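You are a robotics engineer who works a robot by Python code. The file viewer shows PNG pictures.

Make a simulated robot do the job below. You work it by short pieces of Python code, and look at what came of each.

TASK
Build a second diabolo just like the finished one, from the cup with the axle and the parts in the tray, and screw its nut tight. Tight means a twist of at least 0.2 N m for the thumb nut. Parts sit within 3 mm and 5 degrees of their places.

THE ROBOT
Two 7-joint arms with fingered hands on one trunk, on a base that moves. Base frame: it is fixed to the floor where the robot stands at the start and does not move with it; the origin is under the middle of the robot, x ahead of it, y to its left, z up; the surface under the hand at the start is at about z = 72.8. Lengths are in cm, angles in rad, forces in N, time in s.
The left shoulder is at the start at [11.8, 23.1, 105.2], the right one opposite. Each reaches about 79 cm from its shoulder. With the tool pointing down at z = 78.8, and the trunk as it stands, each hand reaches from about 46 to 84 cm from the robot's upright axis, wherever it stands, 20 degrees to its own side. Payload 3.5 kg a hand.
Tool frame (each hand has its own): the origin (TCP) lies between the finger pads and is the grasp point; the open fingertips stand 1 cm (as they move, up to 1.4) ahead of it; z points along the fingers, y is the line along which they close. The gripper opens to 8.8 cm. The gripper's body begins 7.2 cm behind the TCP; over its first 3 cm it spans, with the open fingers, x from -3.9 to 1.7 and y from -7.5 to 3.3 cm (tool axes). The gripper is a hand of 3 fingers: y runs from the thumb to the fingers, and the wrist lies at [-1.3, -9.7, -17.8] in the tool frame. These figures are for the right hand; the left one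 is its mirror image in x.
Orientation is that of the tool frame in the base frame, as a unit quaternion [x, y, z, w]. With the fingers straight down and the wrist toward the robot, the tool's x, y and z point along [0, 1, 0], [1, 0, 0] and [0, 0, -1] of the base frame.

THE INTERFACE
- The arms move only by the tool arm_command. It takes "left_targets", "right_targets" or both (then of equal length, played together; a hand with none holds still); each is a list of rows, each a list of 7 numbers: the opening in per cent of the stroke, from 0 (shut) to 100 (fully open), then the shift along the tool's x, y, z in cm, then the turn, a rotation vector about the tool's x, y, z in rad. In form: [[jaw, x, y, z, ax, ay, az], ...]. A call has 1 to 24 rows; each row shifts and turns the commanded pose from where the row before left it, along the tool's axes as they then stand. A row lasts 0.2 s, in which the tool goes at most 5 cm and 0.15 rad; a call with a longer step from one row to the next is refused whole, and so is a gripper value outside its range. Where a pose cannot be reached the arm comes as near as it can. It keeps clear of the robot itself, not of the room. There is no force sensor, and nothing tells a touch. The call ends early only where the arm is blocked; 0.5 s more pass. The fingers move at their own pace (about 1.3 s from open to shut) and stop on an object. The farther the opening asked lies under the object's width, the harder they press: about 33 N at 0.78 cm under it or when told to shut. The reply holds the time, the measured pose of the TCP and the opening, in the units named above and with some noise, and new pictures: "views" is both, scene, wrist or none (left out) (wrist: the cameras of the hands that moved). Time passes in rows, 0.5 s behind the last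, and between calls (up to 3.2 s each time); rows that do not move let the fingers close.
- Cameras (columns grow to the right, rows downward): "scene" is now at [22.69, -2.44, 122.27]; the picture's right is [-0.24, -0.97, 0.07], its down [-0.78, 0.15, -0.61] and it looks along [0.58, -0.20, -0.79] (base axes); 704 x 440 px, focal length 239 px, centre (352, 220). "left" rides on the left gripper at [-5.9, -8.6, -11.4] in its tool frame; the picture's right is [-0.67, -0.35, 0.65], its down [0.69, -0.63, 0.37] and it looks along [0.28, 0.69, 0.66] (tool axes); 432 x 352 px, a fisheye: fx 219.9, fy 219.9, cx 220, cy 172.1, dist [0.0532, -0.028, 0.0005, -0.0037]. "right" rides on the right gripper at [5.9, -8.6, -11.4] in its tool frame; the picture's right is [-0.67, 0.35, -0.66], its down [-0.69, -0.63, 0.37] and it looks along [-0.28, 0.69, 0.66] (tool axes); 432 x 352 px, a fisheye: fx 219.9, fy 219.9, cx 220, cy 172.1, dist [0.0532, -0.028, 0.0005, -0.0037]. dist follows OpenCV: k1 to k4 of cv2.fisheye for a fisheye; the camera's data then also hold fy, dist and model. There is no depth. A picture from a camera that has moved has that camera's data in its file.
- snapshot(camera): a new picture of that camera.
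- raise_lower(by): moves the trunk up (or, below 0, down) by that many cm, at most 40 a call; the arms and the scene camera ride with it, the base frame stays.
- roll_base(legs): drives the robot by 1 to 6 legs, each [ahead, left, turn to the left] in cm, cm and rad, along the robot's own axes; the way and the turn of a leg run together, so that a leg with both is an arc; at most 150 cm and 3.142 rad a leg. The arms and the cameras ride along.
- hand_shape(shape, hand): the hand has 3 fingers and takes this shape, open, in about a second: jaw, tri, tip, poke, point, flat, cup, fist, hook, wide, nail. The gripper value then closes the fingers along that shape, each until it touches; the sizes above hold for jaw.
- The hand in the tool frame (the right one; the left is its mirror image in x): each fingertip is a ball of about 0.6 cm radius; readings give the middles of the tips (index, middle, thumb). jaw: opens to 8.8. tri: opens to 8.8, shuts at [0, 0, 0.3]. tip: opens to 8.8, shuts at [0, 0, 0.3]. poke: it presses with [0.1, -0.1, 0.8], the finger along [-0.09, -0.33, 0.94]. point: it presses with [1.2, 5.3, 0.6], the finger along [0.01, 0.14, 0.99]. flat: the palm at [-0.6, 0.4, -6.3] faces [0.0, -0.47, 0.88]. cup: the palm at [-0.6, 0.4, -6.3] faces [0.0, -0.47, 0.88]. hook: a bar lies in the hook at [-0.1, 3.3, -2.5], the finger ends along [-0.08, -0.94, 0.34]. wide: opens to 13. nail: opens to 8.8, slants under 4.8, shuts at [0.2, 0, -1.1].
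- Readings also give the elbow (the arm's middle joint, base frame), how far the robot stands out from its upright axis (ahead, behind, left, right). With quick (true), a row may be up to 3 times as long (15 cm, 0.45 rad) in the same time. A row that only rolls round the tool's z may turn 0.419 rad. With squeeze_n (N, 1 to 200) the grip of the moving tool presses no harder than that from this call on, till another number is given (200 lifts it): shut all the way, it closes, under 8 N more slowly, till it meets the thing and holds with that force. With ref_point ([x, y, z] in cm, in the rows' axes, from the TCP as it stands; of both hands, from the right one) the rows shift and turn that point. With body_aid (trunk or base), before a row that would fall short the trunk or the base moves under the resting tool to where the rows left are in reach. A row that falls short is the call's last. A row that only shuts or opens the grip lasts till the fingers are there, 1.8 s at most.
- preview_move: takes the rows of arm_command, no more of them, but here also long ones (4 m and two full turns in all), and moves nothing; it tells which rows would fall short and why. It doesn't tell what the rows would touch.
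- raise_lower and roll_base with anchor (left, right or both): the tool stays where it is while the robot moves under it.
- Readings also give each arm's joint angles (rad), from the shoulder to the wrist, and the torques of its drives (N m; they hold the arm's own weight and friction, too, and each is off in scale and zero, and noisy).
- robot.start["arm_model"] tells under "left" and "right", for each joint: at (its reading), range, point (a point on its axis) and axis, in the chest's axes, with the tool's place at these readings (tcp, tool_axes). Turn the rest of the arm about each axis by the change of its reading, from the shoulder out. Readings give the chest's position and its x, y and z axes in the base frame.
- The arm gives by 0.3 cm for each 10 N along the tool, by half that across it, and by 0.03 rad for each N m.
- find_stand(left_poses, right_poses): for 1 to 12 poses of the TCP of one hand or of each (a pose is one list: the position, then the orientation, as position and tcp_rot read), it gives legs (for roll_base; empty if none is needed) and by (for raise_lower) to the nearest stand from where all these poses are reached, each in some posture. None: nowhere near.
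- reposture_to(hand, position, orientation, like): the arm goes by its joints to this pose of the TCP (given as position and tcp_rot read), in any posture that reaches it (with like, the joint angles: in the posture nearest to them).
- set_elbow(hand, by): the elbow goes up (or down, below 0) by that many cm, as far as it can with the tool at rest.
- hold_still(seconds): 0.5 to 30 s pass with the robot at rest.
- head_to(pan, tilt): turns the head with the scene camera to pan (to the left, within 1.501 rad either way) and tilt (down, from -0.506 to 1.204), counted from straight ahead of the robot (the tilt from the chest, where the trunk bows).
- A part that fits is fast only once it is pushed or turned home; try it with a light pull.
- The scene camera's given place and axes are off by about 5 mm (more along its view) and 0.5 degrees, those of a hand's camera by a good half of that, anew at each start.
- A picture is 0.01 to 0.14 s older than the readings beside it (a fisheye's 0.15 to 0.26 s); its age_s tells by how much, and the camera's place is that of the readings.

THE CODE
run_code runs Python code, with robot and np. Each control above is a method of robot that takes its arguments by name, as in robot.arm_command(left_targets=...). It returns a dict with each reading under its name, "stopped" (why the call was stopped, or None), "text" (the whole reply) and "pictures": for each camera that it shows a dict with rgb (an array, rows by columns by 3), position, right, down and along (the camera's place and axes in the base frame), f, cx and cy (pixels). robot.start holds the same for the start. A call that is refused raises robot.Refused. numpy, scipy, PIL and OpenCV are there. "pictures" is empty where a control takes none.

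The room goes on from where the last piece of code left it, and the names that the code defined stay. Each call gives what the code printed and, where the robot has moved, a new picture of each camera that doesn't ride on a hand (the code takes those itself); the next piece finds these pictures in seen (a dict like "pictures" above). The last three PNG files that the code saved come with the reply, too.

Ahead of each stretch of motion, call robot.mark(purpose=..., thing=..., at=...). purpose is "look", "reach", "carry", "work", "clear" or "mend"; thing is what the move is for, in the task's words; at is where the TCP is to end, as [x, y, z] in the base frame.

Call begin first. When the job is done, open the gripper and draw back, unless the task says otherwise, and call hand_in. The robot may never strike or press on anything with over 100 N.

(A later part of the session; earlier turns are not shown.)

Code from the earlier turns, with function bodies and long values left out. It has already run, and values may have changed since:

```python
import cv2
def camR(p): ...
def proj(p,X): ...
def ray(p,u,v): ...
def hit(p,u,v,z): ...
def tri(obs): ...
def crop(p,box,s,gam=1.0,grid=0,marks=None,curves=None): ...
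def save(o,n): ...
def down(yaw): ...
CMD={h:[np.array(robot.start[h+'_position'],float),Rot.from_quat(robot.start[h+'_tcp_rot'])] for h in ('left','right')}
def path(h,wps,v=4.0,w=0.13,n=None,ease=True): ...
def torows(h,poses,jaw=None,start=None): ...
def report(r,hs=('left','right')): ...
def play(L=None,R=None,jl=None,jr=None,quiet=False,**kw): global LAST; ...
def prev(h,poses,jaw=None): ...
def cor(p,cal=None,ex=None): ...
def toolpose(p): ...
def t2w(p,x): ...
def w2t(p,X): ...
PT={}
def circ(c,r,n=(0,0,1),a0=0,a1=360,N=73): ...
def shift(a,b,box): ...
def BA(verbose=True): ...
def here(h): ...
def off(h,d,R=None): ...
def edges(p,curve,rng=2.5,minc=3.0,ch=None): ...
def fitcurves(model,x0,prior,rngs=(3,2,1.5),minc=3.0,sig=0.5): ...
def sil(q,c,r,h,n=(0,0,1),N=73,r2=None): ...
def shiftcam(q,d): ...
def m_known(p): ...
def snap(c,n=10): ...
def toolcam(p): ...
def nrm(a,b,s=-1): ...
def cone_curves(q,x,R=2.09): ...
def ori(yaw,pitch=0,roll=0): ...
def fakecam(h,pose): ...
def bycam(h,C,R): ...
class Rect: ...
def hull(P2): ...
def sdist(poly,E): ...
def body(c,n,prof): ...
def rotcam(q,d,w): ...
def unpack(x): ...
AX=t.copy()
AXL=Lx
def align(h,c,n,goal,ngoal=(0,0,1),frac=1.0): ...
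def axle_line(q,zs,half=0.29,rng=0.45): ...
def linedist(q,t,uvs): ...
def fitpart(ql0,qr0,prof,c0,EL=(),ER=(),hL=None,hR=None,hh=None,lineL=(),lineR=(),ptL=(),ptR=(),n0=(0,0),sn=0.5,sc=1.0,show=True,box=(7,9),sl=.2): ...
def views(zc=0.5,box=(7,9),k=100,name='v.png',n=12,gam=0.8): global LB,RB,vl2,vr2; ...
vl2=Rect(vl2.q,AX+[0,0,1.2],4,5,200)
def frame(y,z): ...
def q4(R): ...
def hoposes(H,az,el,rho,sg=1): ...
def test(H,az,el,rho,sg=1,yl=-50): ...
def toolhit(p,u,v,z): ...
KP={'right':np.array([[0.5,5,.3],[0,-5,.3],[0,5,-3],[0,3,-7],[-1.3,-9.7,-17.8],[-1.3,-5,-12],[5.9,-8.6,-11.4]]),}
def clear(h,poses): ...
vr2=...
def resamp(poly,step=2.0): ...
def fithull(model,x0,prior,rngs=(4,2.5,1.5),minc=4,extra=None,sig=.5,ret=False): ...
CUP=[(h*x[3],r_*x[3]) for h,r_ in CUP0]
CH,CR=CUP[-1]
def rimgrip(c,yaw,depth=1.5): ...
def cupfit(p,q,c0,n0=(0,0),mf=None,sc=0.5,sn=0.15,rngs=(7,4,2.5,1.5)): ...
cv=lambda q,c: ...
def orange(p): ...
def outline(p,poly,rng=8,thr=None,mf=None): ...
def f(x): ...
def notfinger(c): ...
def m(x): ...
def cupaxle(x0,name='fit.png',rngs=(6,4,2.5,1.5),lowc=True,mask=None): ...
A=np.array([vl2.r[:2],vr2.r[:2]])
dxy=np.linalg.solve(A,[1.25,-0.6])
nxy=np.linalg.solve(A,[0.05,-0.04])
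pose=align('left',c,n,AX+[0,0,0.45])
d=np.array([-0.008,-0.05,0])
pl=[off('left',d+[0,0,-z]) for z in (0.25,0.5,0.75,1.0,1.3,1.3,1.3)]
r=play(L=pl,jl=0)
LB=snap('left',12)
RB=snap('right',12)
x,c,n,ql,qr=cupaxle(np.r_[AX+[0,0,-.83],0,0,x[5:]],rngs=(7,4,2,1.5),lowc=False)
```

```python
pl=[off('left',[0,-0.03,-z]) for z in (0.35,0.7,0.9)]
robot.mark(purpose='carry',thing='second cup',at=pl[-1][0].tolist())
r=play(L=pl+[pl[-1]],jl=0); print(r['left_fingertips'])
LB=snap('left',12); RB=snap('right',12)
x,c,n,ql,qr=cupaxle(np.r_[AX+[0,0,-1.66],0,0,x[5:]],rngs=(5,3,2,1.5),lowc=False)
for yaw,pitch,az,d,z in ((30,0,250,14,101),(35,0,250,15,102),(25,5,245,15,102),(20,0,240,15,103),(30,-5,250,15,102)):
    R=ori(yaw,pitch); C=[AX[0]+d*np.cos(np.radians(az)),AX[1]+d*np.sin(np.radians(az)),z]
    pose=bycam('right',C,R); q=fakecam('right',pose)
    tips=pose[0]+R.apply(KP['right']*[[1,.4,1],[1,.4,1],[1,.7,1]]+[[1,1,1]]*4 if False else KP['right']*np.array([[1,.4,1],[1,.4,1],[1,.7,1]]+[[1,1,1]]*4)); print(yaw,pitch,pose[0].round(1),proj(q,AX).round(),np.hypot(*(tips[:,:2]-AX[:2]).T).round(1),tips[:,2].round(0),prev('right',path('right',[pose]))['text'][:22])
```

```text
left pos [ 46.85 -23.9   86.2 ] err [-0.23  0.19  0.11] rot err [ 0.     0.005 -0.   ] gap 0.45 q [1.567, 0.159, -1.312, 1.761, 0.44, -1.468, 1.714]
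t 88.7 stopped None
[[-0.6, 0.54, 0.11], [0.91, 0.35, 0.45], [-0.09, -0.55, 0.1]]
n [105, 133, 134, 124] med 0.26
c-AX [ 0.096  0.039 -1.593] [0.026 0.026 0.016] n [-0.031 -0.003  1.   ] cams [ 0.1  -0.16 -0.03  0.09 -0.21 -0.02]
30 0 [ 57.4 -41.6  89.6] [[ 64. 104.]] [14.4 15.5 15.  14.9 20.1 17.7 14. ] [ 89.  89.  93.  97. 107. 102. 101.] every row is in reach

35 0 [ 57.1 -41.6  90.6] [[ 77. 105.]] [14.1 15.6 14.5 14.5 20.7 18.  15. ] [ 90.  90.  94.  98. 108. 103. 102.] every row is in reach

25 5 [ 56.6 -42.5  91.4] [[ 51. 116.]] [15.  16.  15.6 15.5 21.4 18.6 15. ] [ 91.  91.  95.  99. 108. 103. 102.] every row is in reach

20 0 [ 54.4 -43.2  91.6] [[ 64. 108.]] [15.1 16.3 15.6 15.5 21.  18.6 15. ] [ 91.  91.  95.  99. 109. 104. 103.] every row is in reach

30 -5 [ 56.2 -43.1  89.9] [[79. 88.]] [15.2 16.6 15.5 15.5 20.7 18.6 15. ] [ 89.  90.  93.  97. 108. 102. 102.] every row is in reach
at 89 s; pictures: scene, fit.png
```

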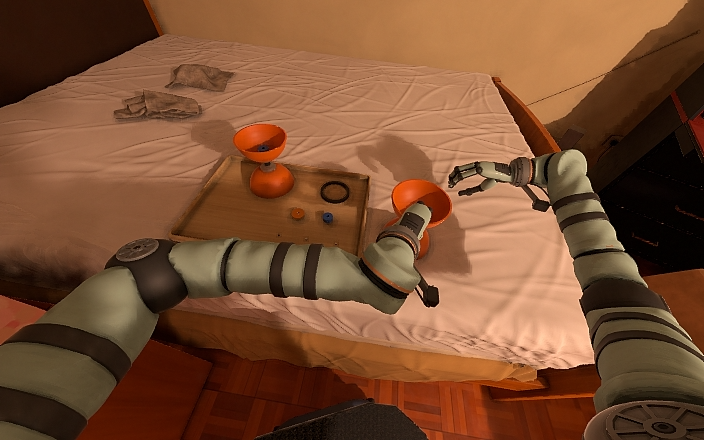

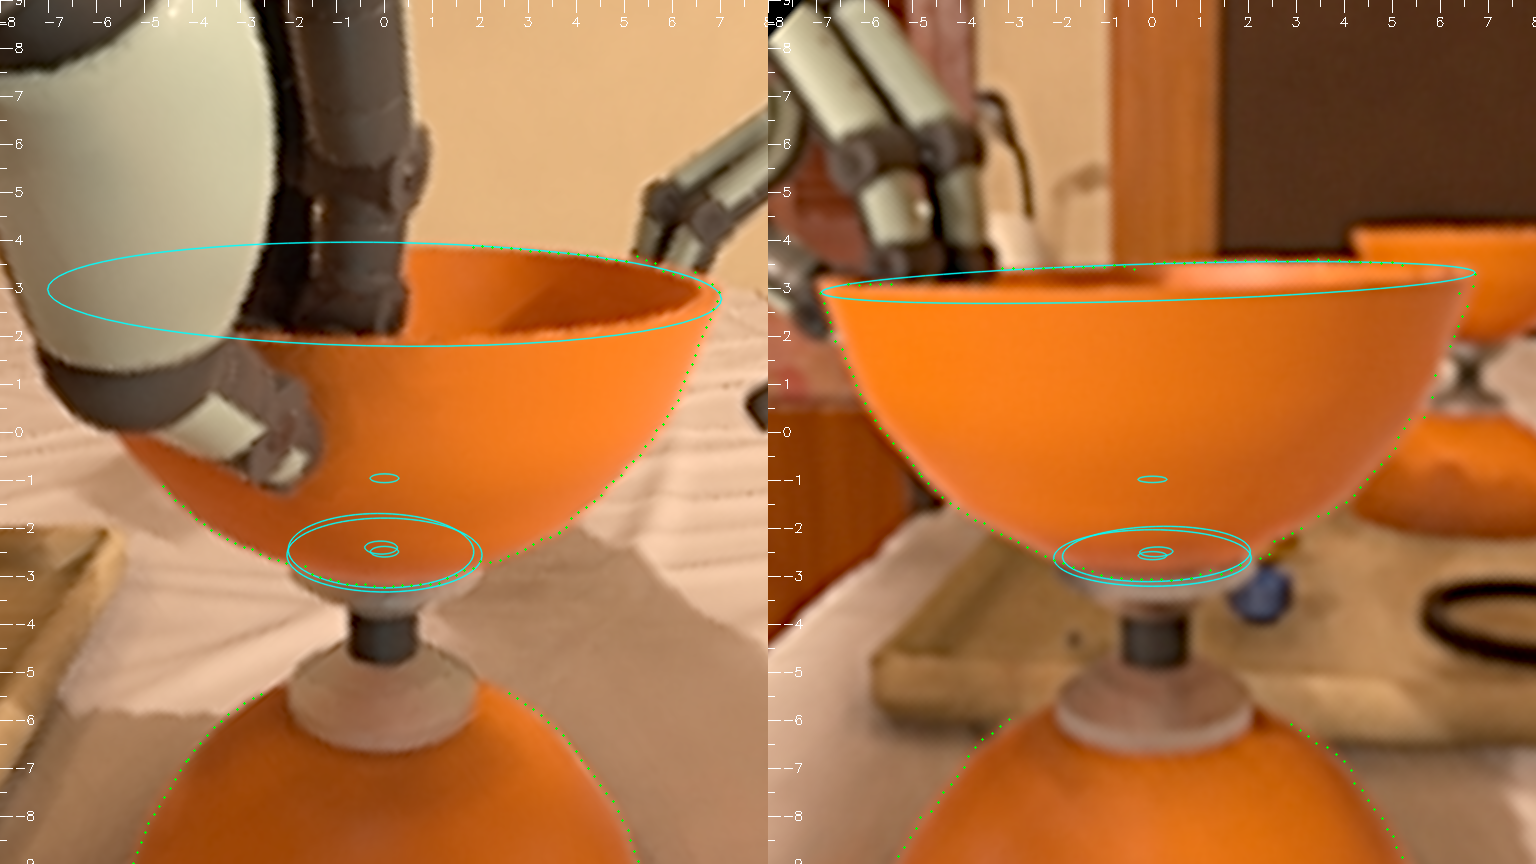

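```python
p0,R_=here('left'); W=PT['washer']
robot.mark(purpose='clear',thing='second cup',at=(p0+[-1,0.5,4]).tolist())
r=play(L=[(p0,R_)],jl=28,quiet=True)
hov=np.array([W[0],W[1],77.5])
pl=path('left',[(p0+[-0.5,0.25,2.2],R_),(p0+[-1,2,4.6],R_),((54,-12,88.5),ori(-48,18)),(hov,down(-55))],v=3.0)
R=ori(42,0); C=[AX[0]+16.5*np.cos(np.radians(250)),AX[1]+16.5*np.sin(np.radians(250)),102]; OBS3=bycam('right',C,R)
pr=path('right',[OBS3],v=2,w=0.08)
print(len(pl),len(pr),OBS3[0],prev('left',pl)['text'][:22],prev('right',pr)['text'][:22],proj(fakecam('right',OBS3),AX))
print([np.hypot(*((t_+T_.apply(KP['right']*np.array([[1,.4,1],[1,.4,1],[1,.7,1]]+[[1,1,1]]*4)))[:,:2]-AX[:2]).T).min().round(1) for t_,T_ in pr])
robot.mark(purpose='reach',thing='washer',at=[W[0],W[1],74.2])
r=play(L=pl+[pl[-1]]*2,R=pr,jl=[30,32,34]+list(np.linspace(36,60,len(pl)-3)),jr=30)
LB=snap('left',12); RB=snap('right',12); q=cor(LB)
save(crop(LB,(130,130,360,330),4,0.7,20,curves=[proj(q,circ(W,1.7)),proj(q,circ(W,.4))]),'l.png')
save(Rect(cor(RB),AX,16,16,55).img(sharp=1.5,marks=[AX]),'r.png')
```

```text
14 11 [ 56.52111277 -41.76989587  90.6       ] every row is in reach
 every row is in reach
 [[ 98.51913315 100.97692236]]
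[np.float64(12.3), np.float64(12.4), np.float64(12.6), np.float64(12.7), np.float64(12.8), np.float64(13.0), np.float64(13.2), np.float64(13.3), np.float64(13.5), np.float64(13.7), np.float64(13.7)]
left pos [64.19 -1.44 77.62] err [-0.04  0.15  0.12] rot err [-0.001 -0.003 -0.002] gap 5.2 q [1.564, 0.599, -1.215, 1.258, 1.639, -0.99, 0.279]
right pos [ 56.38 -41.72  90.73] err [-0.14  0.05  0.13] rot err [-0.001 -0.002  0.004] gap 2.81 q [0.785, 1.41, -0.136, 1.52, 2.208, -1.581, -0.054]
t 94.2 stopped None
at 94 s; pictures: scene, l.png, r.png
```

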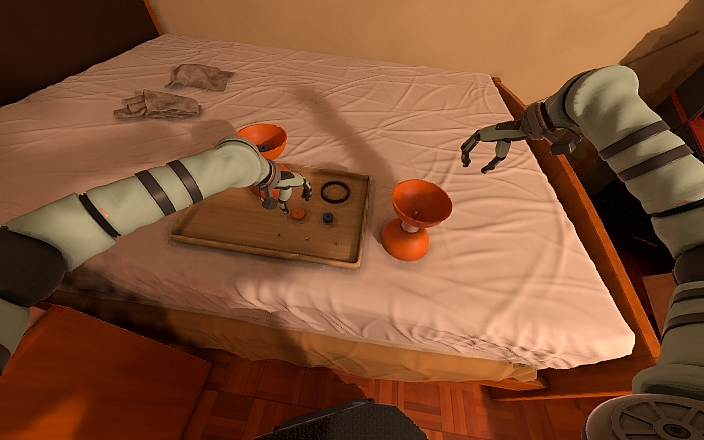

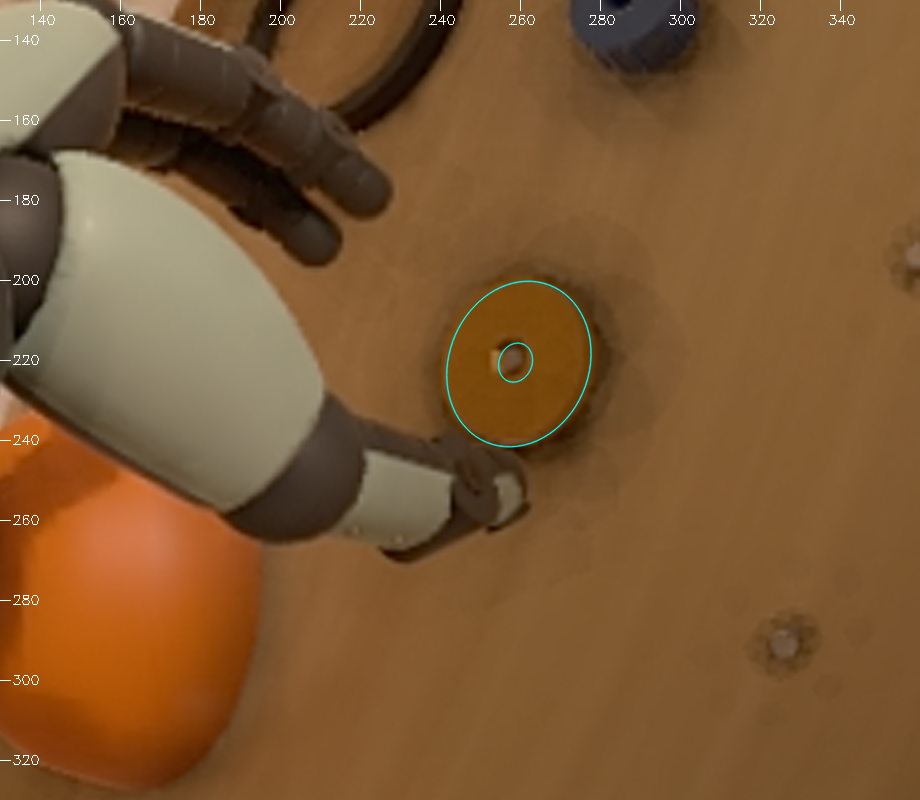

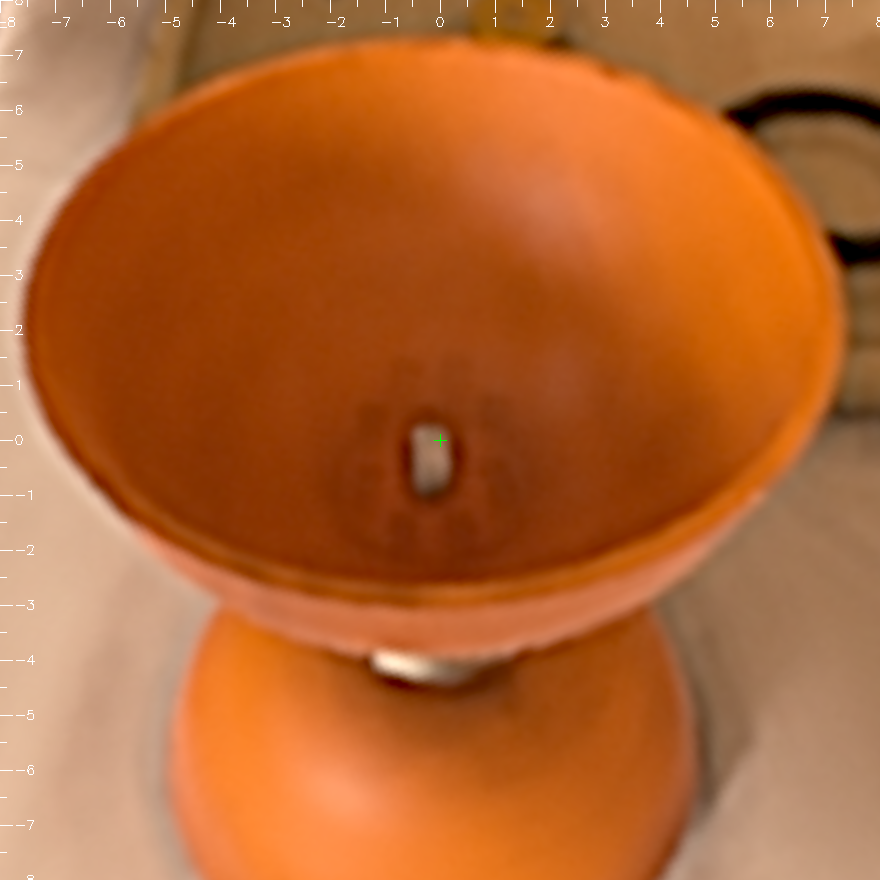

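```python
RAX=RB
ct=toolhit(LB,257.1,219.4,77.65-73.99); print(ct)
R_=down(-55); tg=CMD['left'][0]+R_.apply([ct[0]-0.12,ct[1]+0.0,0]); tg[2]=74.12; print(tg)
pl=path('left',[(tg,R_)],v=1.3); pl+=[pl[-1]]*2
r=play(L=pl,jl=[58,54,52,52,52,52,52][:len(pl)]); print(r['left_fingertips'])
LB=snap('left',12); qt=toolcam(LB)
cv=[proj(qt,circ([0.12,0,0.2],1.7,(0,0,-1))),proj(qt,circ([0.12,0,0.68],1.7,(0,0,-1))),proj(qt,circ([0.12,0,0.2],.4,(0,0,-1)))]
save(crop(LB,(185,160,275,265),8,0.6,10,curves=cv,marks=proj(qt,r['left_fingertips'])),'l.png')
```

```text
[-0.05900985  0.14268598  3.66      ]
[64.16794904 -1.80470962 74.12      ]
left pos [64.1  -1.69 74.22] err [-0.07  0.11  0.1 ] rot err [ 0.    -0.     0.003] gap 4.54 q [1.513, 0.56, -1.223, 1.213, 1.592, -0.937, 0.244]
t 95.4 stopped None
[[-0.52, 2.9, 0.23], [0.99, 2.91, 0.32], [-0.05, -2.88, 0.27]]
at 95 s; pictures: scene, l.png
```

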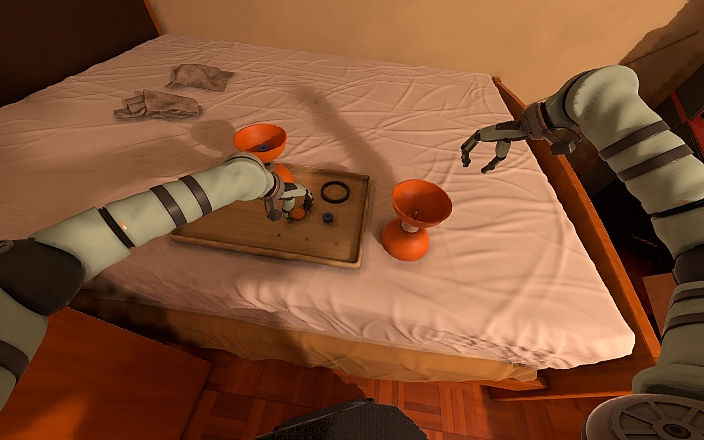

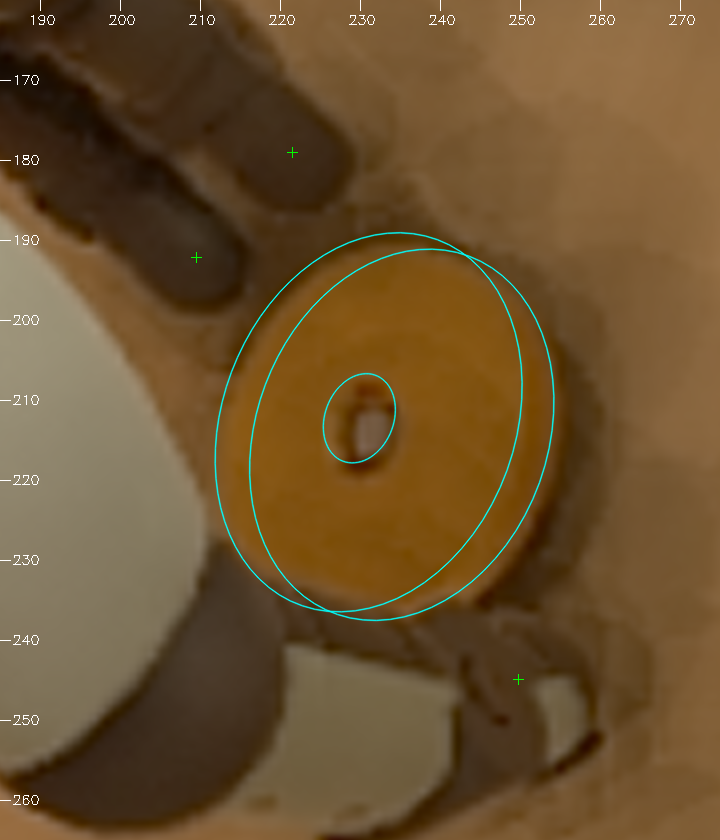

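```python
p=off('left',R_.apply([0,-0.05,0])+[0,0,-0.12])
r=play(L=[p,p],jl=[46,0],squeeze_n=7); print(r['left_fingertips'])
LG=snap('left',6)
robot.mark(purpose='carry',thing='washer',at=(p[0]+[0,0,2.5]).tolist())
if 2.4<r['left_finger_gap']<3.7:
    r=play(L=[off('left',[0,0,z]) for z in (0.5,1.4,2.5)],jl=0); print(r['left_fingertips'])
LB=snap('left',12)
save(np.hstack([crop(p_,(185,160,275,265),8,0.6,10,curves=cv) for p_ in (LG,LB)]),'l.png')
```

```text
left pos [64.12 -1.63 74.  ] err [-0.02  0.13  0.  ] rot err [ 0.001 -0.002  0.003] gap 2.82 q [1.527, 0.569, -1.253, 1.222, 1.599, -0.915, 0.25]
t 97.1 stopped None
[[-0.58, 2.06, 0.33], [1.01, 2.02, 0.35], [-0.11, -2.05, 0.33]]
left pos [64.05 -1.78 76.54] err [-0.09 -0.02  0.04] rot err [ 0.001 -0.002  0.003] gap 2.88 q [1.562, 0.592, -1.241, 1.253, 1.63, -0.96, 0.281]
t 98.1 stopped None
[[-0.58, 2.06, 0.33], [1.01, 2.02, 0.35], [-0.11, -2.05, 0.33]]
at 98 s; pictures: scene, l.png
```

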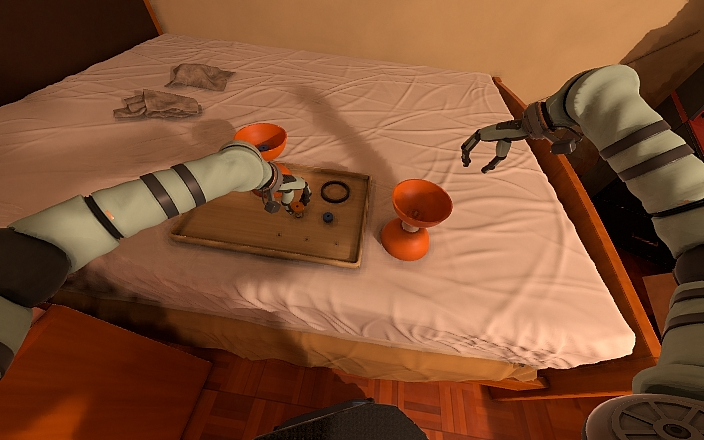

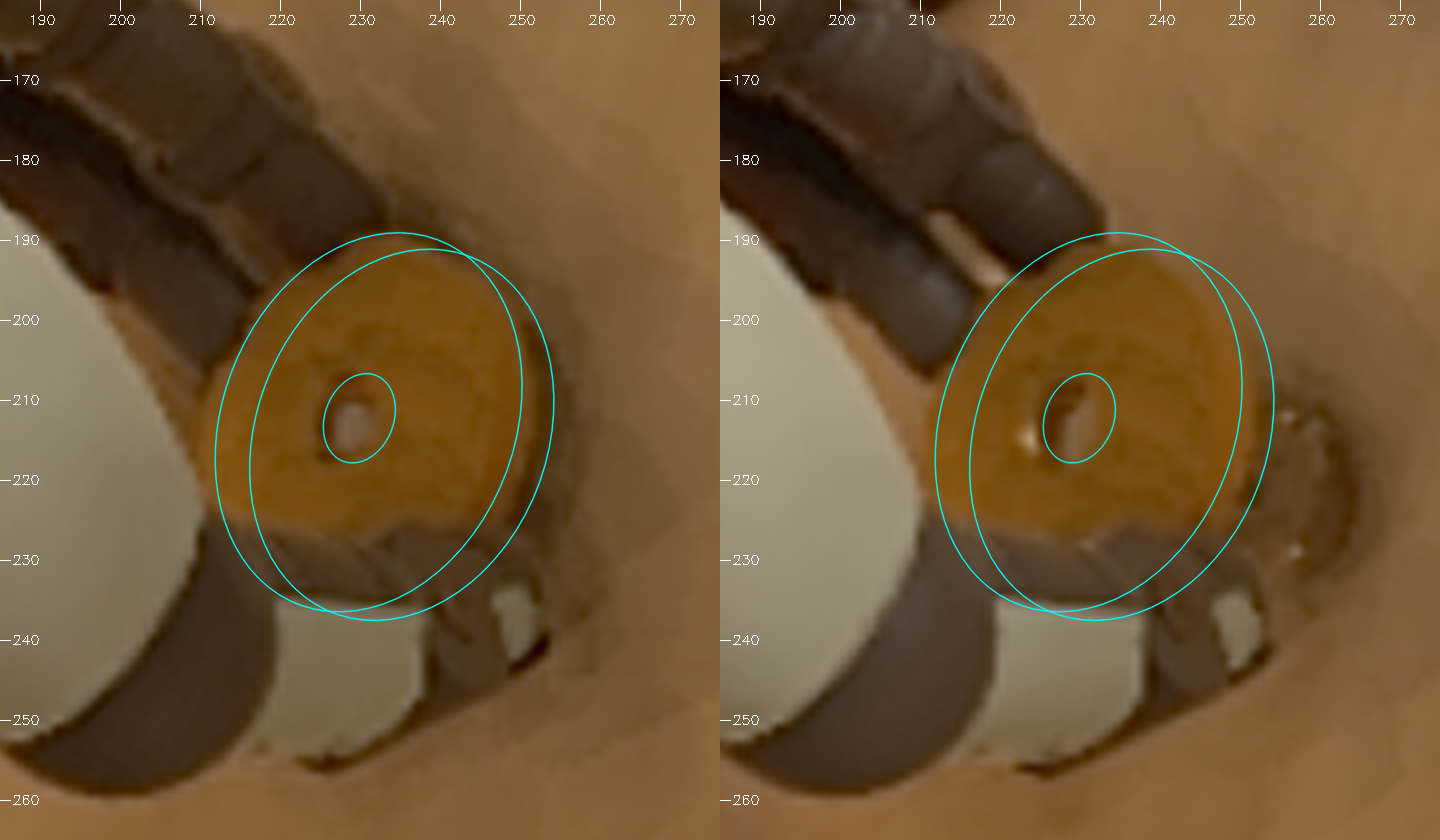

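```python
p0,R_=here('left')
tL=np.array([51.60,-27.56,AX[2]+3.3])+R_.apply([-0.1,0.08,0])
pl=path('left',[(p0+[-1.5,-2,6.5],R_),((56,-17.5,90.2),R_),(tL+[0.6,1.4,3.4],R_),(tL,R_)],v=3.0)
print(len(pl),prev('left',pl+[(tL-[0,0,3.3],R_)])['text'][:200]); print([(round(float(np.hypot(*(t_[:2]-AX[:2]))),1),round(float(t_[2]),1)) for t_,_ in pl])
robot.mark(purpose='carry',thing='washer',at=tL.tolist())
r=play(L=pl+[pl[-1]]*2,jl=0); print(r['left_fingertips'])
views(1,(7,8),120,gam=0.7)
```

```text
14 every row is in reach
left fingertips at the last pose, as now bent (base frame): [[52.2, -29.5, 82.9], [53.4, -28.7, 82.9], [50.3, -25.9, 82.9]]
[(28.3, 78.2), (27.3, 81.0), (26.0, 83.2), (24.3, 85.0), (21.9, 86.6), (19.1, 88.1), (16.2, 89.3), (13.2, 90.0), (10.4, 90.2), (7.2, 90.2), (4.0, 90.0), (1.6, 89.9), (0.3, 88.0), (0.3, 86.4)]
left pos [ 51.53 -27.59  86.45] err [-0.03  0.09  0.03] rot err [ 0.001 -0.002  0.003] gap 2.71 q [1.965, 0.0, -1.297, 0.981, 1.592, -1.134, 0.829]
t 102.1 stopped None
[[-0.52, 1.95, 0.37], [0.93, 2.01, 0.23], [-0.11, -2.05, 0.33]]
at 102 s; pictures: scene, l.png, r.png
```

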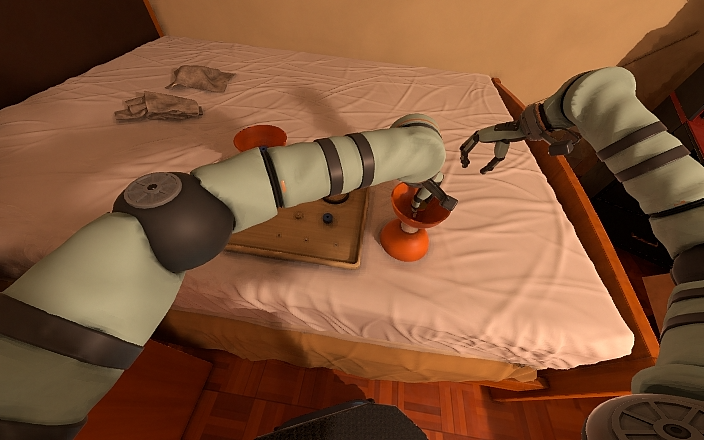

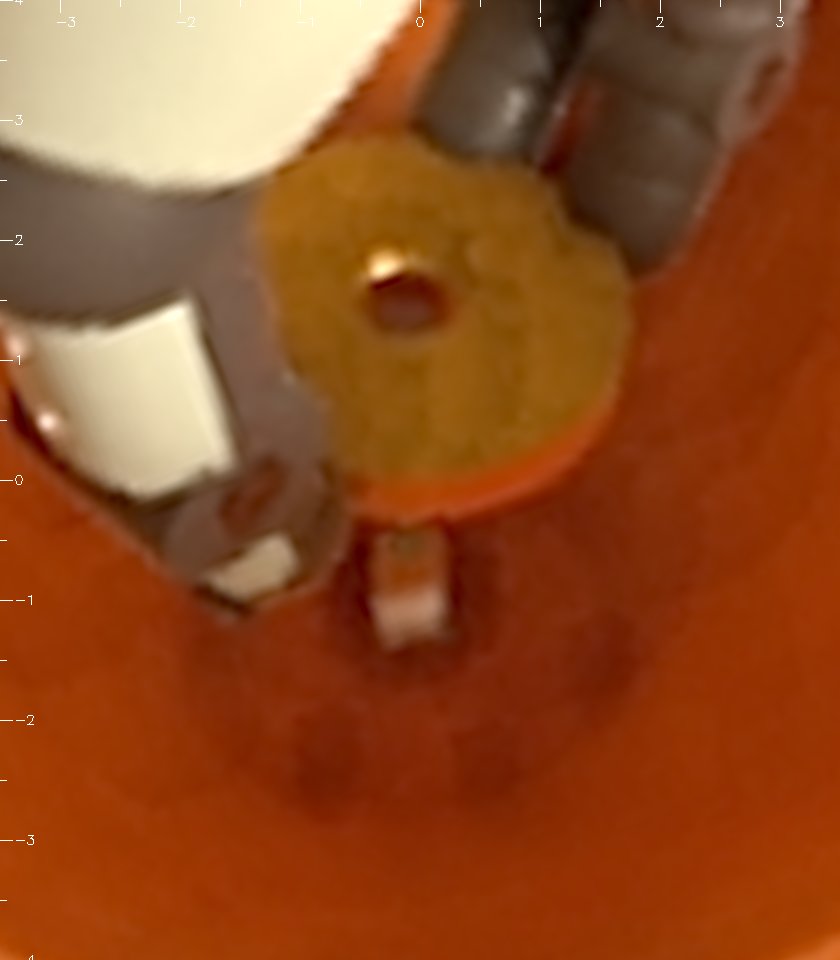

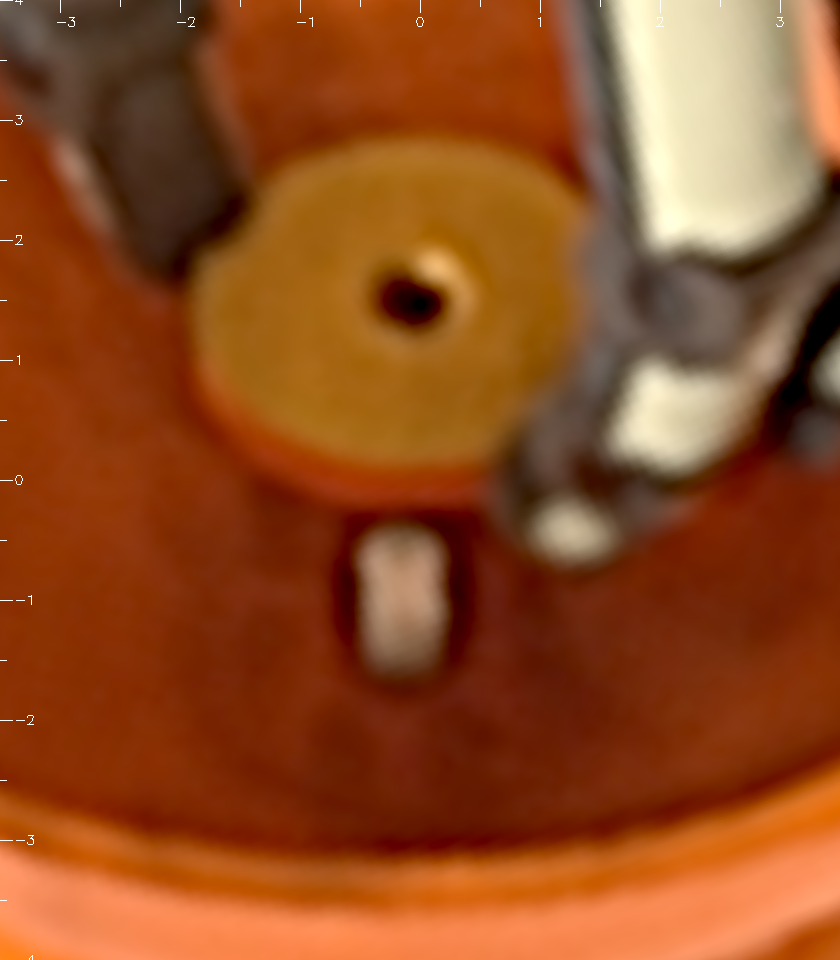

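```python
WASH=[(0,1.7),(0.48,1.7)]
EL=[vl2.px(*a) for a in [(310,148),(360,132),(410,135),(610,245),(632,310),(622,390),(590,450),(540,490),(470,514),(400,523),(355,515)]]
ER=[vr2.px(*a) for a in [(280,175),(350,143),(430,135),(510,148),(570,180),(190,290),(188,360),(215,425),(270,475),(340,503),(420,513),(480,506)]]
c,n,ql,qr=fitpart(vl2.q,vr2.q,WASH,AX+[0,0,2.7],EL,ER,vl2.px(404,292),vr2.px(417,291),lineL=[vl2.px(409,580),vl2.px(410,610)],lineR=[vr2.px(402,560),vr2.px(402,600),vr2.px(403,640)],ptL=[(AX,vl2.px(408,548)),(AX-[0,0,1.2],vl2.px(411,618))],ptR=[(AX,vr2.px(402,556)),(AX-[0,0,1.2],vr2.px(403,645))],sn=.1,box=(7,8))
```

```text
c-AX [0.087 0.011 2.65 ] +- [0.036 0.032 0.06 ] n [-0.064 -0.078  0.995] +- [0.025 0.029] tilt 5.8 cams [-0.01 -0.1  -0.09  0.16  0.   -0.07] rms 0.52
at 102 s; pictures: fit.png
```

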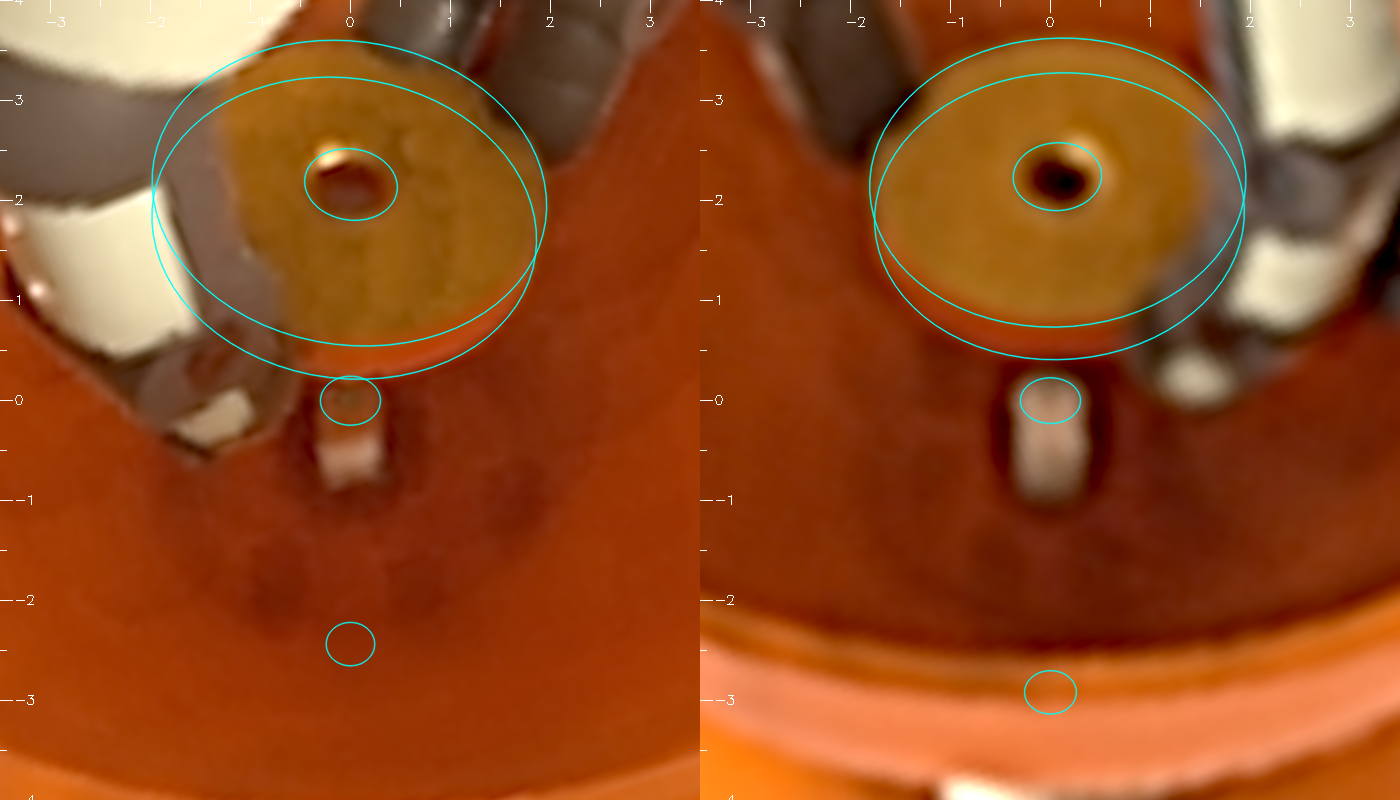

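```python
LW,RW,qlW,qrW=LB,RB,ql,qr
pose=align('left',c,n,AX+[0,0,0.25],frac=0.75)
pl=path('left',[pose],v=1.0,w=0.04)
r=play(L=pl+[pl[-1]]*2,jl=0); print(r['left_fingertips'])
LB=snap('left',12); RB=snap('right',12)
def regcup(p,q0,mask=None,rngs=(5,3,2,1.5),cz=None):
    """shift of the camera that puts the upper cup's rim where it belongs"""
    def m(x):
        c_=proj(shiftcam(q0,x),circ([AX[0],AX[1],AX[2]-1.66+CH],CR,N=181)); return [(p,c_,None if mask is None else mask(c_))]
    x,e,n_=fitcurves(m,[0,0,0],[.25]*3,rngs=rngs,minc=6); return x,e,n_
ml=lambda c_:(c_[:,0]>235)|(c_[:,1]>290)|(c_[:,1]<150)
for nm,p,mk in (('LW',LW,ml),('LB',LB,ml),('RW',RW,None),('RB',RB,None)):
    x,e,n_=regcup(p,cor(p),mk); print(nm,x.round(3),round(e,2),n_); p['reg']=x
print(qlW['position']-cor(LW)['position'],qrW['position']-cor(RW)['position'], shift(RW,RB,(40,130,150,200)))
ql=shiftcam(cor(LB),LB['reg']-LW['reg']+qlW['position']-cor(LW)['position']); qr=dict(qrW); qr['rgb']=RB['rgb']
cv=[circ(AX+[0,0,.73],1.7),circ(AX+[0,0,.73],.4),circ(AX+[0,0,.25],1.7),circ(AX,.3)]
vl2=Rect(ql,AX,6,6,120); vr2=Rect(qr,AX,6,6,120)
save(np.hstack([vl2.img(curves=cv),vr2.img(curves=cv,sharp=1.5)]),'fit.png')
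```

```text
left pos [ 51.39 -27.62  84.12] err [-0.12  0.03  0.08] rot err [ 0.002 -0.003 -0.001] gap 2.79 q [1.909, 0.017, -1.319, 1.002, 1.573, -1.038, 0.812]
t 103.4 stopped None
[[-0.57, 2.02, 0.28], [0.93, 2.01, 0.23], [-0.11, -2.05, 0.33]]
LW [-0.009 -0.079 -0.079] 0.25 117
LB [ 0.03  -0.086 -0.07 ] 0.23 117
RW [ 0.115 -0.033 -0.058] 0.35 152
RB [ 0.022 -0.551  0.197] 0.65 116
[-0.00601885 -0.09925675 -0.09480473] [ 0.16177778  0.00366151 -0.07017751] [-0.10452029  0.12361596]
at 103 s; pictures: scene, fit.png
```

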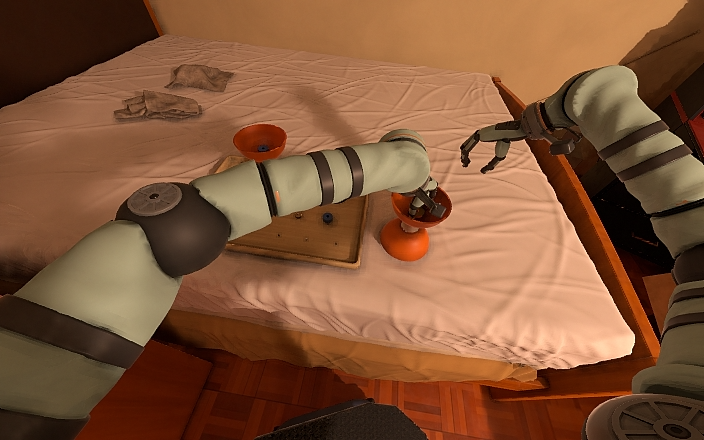

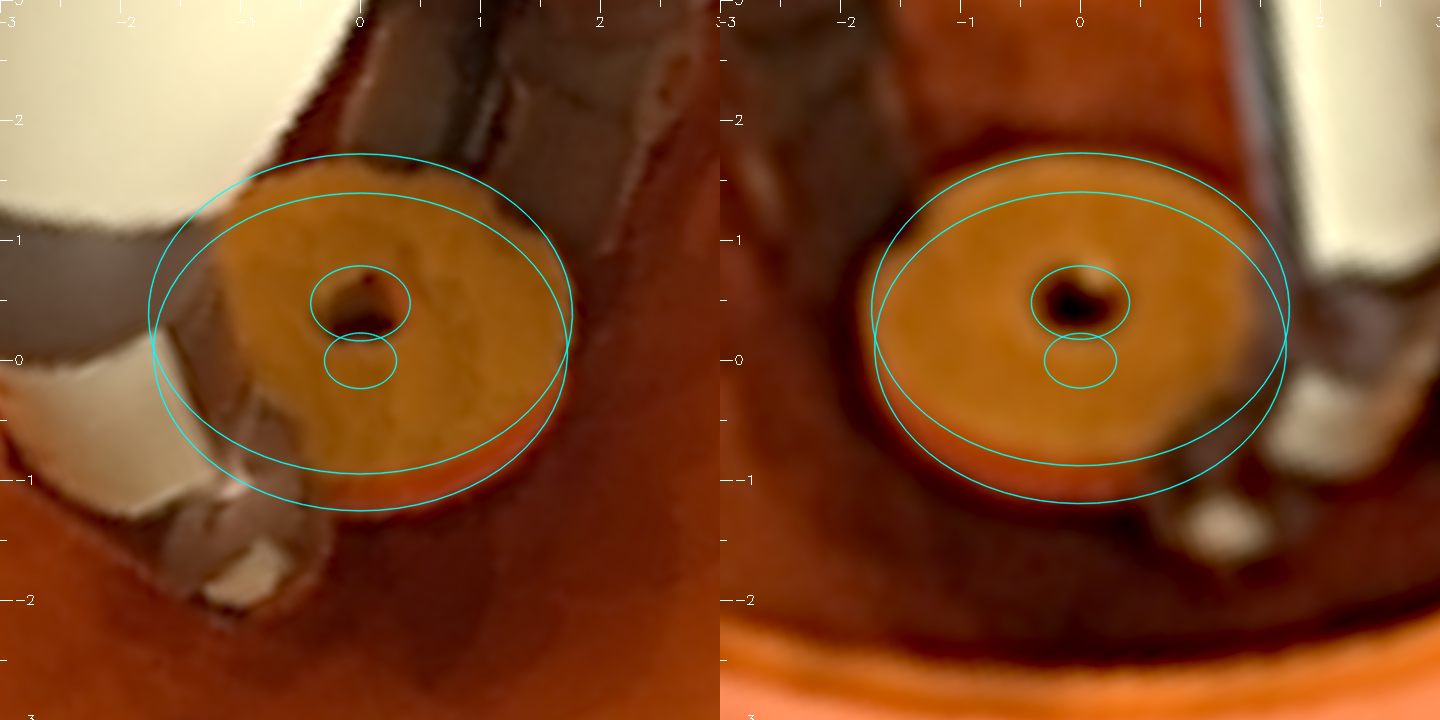

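```python
d=np.array([0.04,-0.01,0])
pl=[off('left',d+[0,0,-z]) for z in (0.2,0.45,0.68,0.68,0.68)]
r=play(L=pl,jl=0); print(r['left_fingertips'])
LB=snap('left',12); RB=snap('right',12)
x,e,n_=regcup(LB,cor(LB),ml); print(x,e,n_)
ql=shiftcam(cor(LB),x-LW['reg']+qlW['position']-cor(LW)['position']); qr=dict(qrW); qr['rgb']=RB['rgb']
cv=[circ(AX+[0,0,.05],1.7),circ(AX+[0,0,-.43],1.7)]
vl2=Rect(ql,AX,6,6,120); vr2=Rect(qr,AX,6,6,120)
save(np.hstack([vl2.img(curves=cv),vr2.img(curves=cv,sharp=1.5)]),'fit.png')
```

```text
left pos [ 51.44 -27.54  83.39] err [-0.11  0.12  0.03] rot err [ 0.002 -0.003 -0.001] gap 2.81 q [1.897, 0.012, -1.325, 0.997, 1.56, -1.026, 0.808]
t 104.5 stopped None
[[-0.57, 2.02, 0.28], [0.93, 2.01, 0.23], [-0.03, -2.04, 0.31]]
[ 0.0845721  -0.19142636  0.08568631] 0.5895403388725556 110
at 105 s; pictures: scene, fit.png
```

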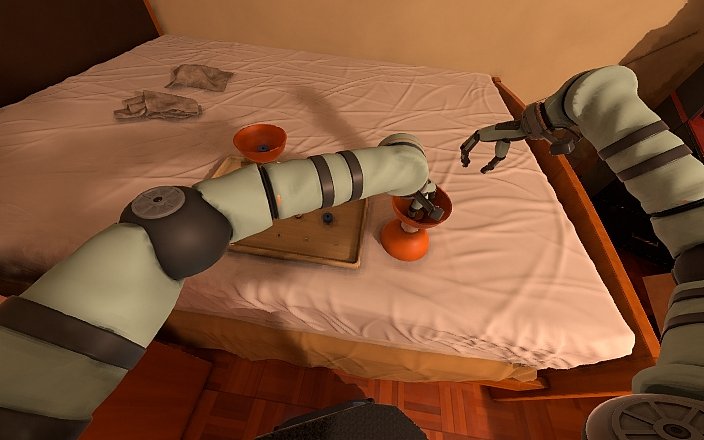

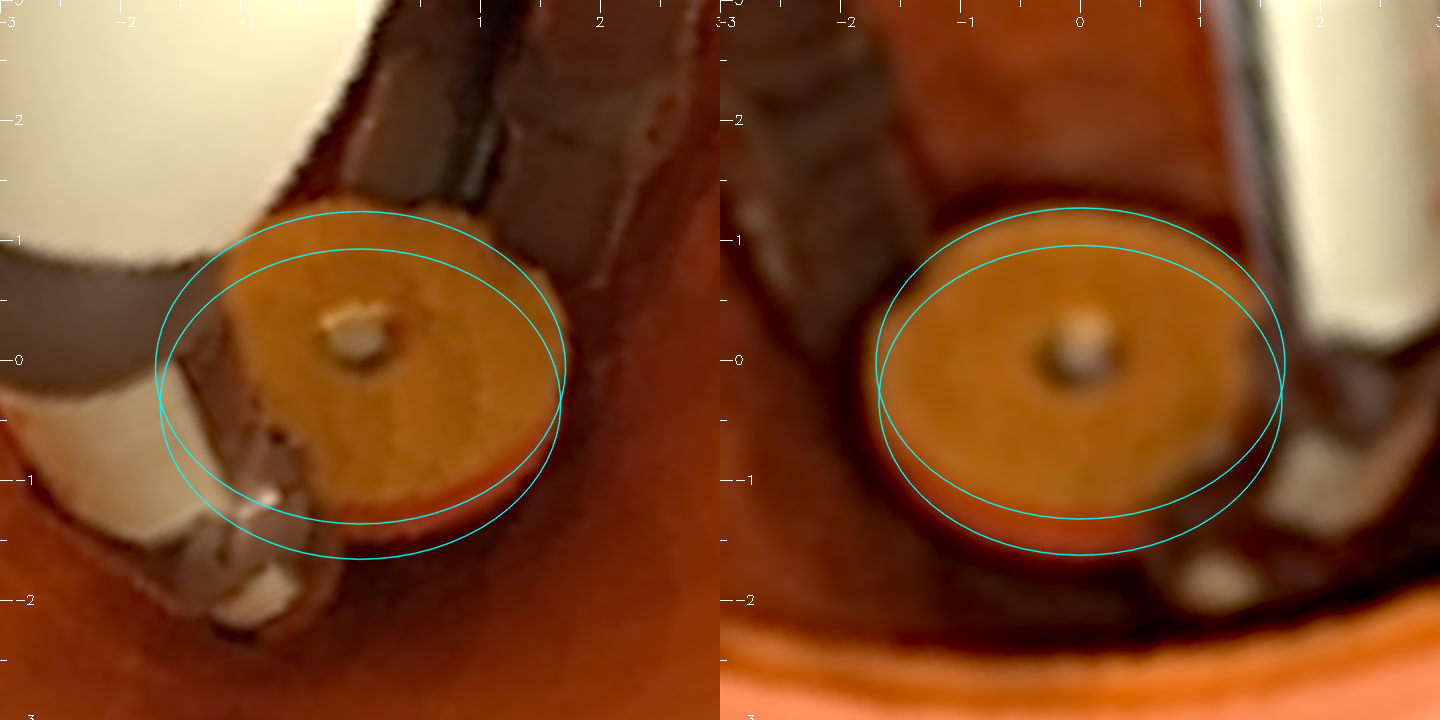

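```python
p0,R_=here('left')
robot.mark(purpose='clear',thing='washer',at=(p0+[0,0,3.5]).tolist())
r=play(L=[(p0,R_)]+[(p0+[0,0,z],R_) for z in (0.15,0.8,2.0,3.5)],jl=[41,43,45,48,50]); print(r['left_fingertips'])
RB=snap('right',12); LB=snap('left',12); qr=dict(qrW); qr['rgb']=RB['rgb']
cv=[circ(AX+[0,0,-.7],1.7),circ(AX,.3)]
vl2=Rect(cor(LB),AX,6,6,120); vr2=Rect(qr,AX,6,6,120)
save(np.hstack([vl2.img(),vr2.img(curves=cv,sharp=1.5)]),'fit.png')
```

```text
left pos [ 51.51 -27.56  86.87] err [-0.04  0.1   0.01] rot err [ 0.001 -0.005 -0.001] gap 4.42 q [1.95, 0.035, -1.281, 1.012, 1.618, -1.093, 0.819]
t 106.7 stopped None
[[-0.52, 2.86, 0.25], [0.87, 2.74, 0.33], [-0.03, -2.89, 0.15]]
at 107 s; pictures: scene, fit.png
```

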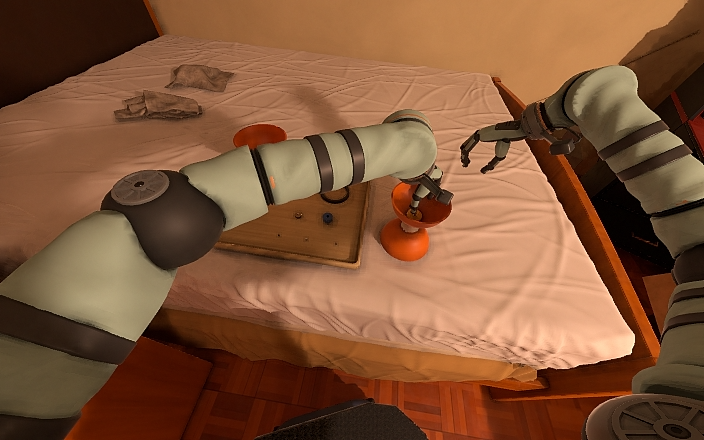

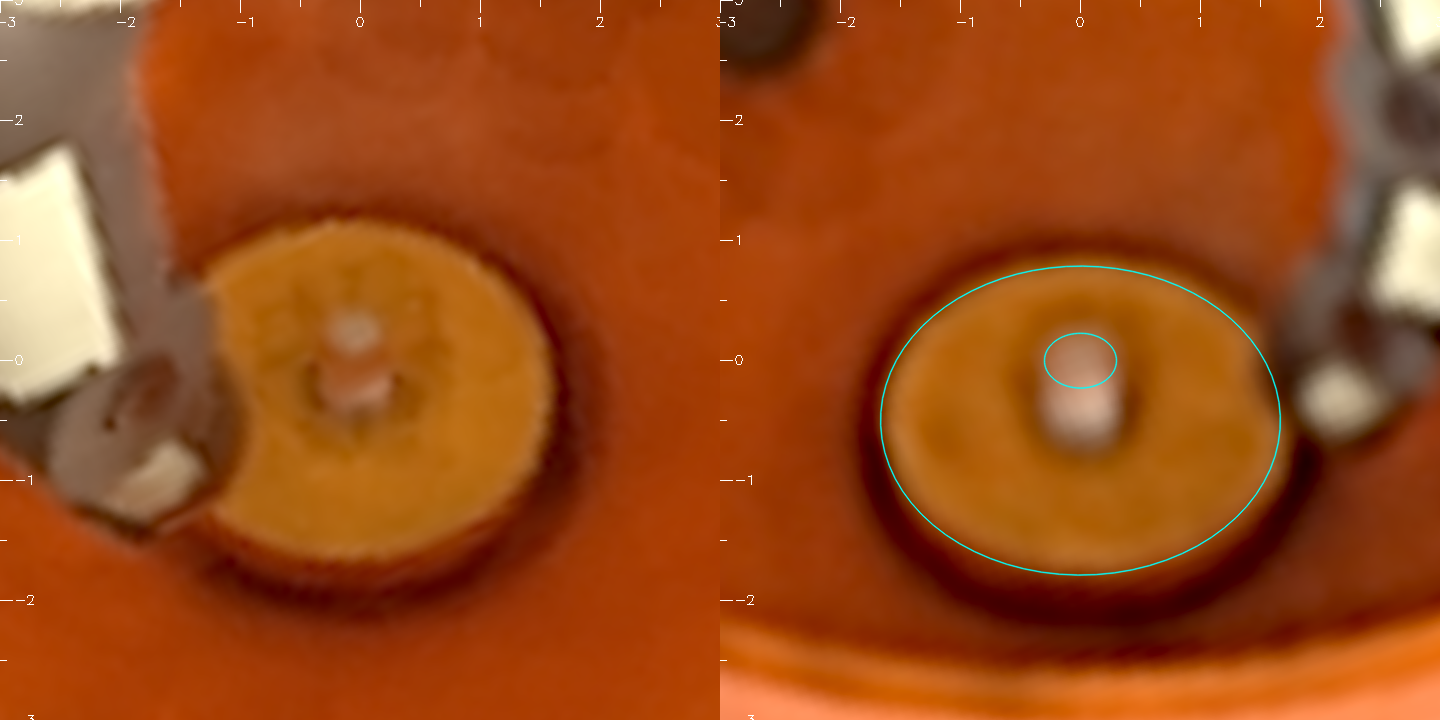

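```python
NUT=PT['nut']
def pv2(Lp,Rp,jl=50,jr=50):
    N=max(len(Lp),len(Rp)); Lp=Lp+[Lp[-1]]*(N-len(Lp)); Rp=Rp+[Rp[-1]]*(N-len(Rp))
    try: t=robot.preview_move(left_targets=torows('left',Lp,jl),right_targets=torows('right',Rp,jr))['text']
    except robot.Refused as e: t='REFUSED '+str(e)
    return [s_[:330] for s_ in t.split('\n') if 'fingertips' not in s_]
park=(np.array([47,8,92.]),down(-15))
Lp=[off('left',[0,0,4]),park]
A_=np.array([AX[0],AX[1],84.6])
for y0 in (60,):
    base=[here('right'),here('right'),(np.array([NUT[0],NUT[1],90]),down(y0)),(np.array([NUT[0],NUT[1],74.1]),down(y0)),(np.array([NUT[0],NUT[1],91]),down(y0)),(A_+[0,0,6],down(y0)),(A_,down(y0))]
    print('ccw',pv2(Lp,base+[(A_,down(y)) for y in range(70,201,10)]))
    print('cw',pv2(Lp,base+[(A_,down(y)) for y in range(50,-111,-10)]))
def holdpose(az,pitch,z,fwd=0.0):
    zt=np.array([np.cos(np.radians(az))*np.cos(np.radians(pitch)),np.sin(np.radians(az))*np.cos(np.radians(pitch)),-np.sin(np.radians(pitch))])
    R=frame([-np.sin(np.radians(az)),np.cos(np.radians(az)),0],zt); return (np.array([AX[0],AX[1],z])+fwd*zt,R)
for az,pi_ in ((-60,25),(-75,25),(-90,25),(-90,30),(-105,25)):
    hp=holdpose(az,pi_,76.0); zt=hp[1].apply([0,0,1])
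    print(az,pi_,(hp[0]+hp[1].apply(KP['left'][3:])).round(1).tolist(),pv2([off('left',[0,0,4]),park,(hp[0]-12*zt,hp[1]),hp],[here('right')]))
```

```text
ccw ['right hand would fall short: row 15, 16, 17, 18, 19, 20, 21 (row 15: joint 5 at its end (1 is at the shoulder); short by 0.1 cm and 0.157 rad; another posture of the arm reaches the last pose; with body_aid the robot looks for a place from which the rows are in reach)']
cw ['right hand would fall short: row 23, 24 (row 23: joint 3, 7 at its end (1 is at the shoulder); short by 0.3 cm and 0.192 rad; the last pose is in reach with the trunk moved by -10.0 cm; with body_aid the robot looks for a place from which the rows are in reach)']
-60 25 [[51.3, -20.6, 79.0], [35.1, -18.0, 82.3], [41.8, -20.2, 79.9], [40.5, -25.1, 86.2]] ['every row is in reach']
-75 25 [[53.1, -20.7, 79.0], [38.1, -14.0, 82.3], [44.0, -17.9, 79.9], [41.5, -22.3, 86.2]] ['every row is in reach']
-90 25 [[54.8, -21.3, 79.0], [42.1, -11.0, 82.3], [46.8, -16.2, 79.9], [43.2, -19.8, 86.2]] ['every row is in reach']
-90 30 [[54.8, -21.6, 79.5], [42.1, -11.6, 83.8], [46.8, -16.6, 80.9], [43.2, -20.7, 86.8]] ['every row is in reach']
-105 25 [[56.4, -22.3, 79.0], [46.8, -9.0, 82.3], [50.0, -15.3, 79.9], [45.5, -17.8, 86.2]] ['every row is in reach']
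at 107 s; pictures: scene
```

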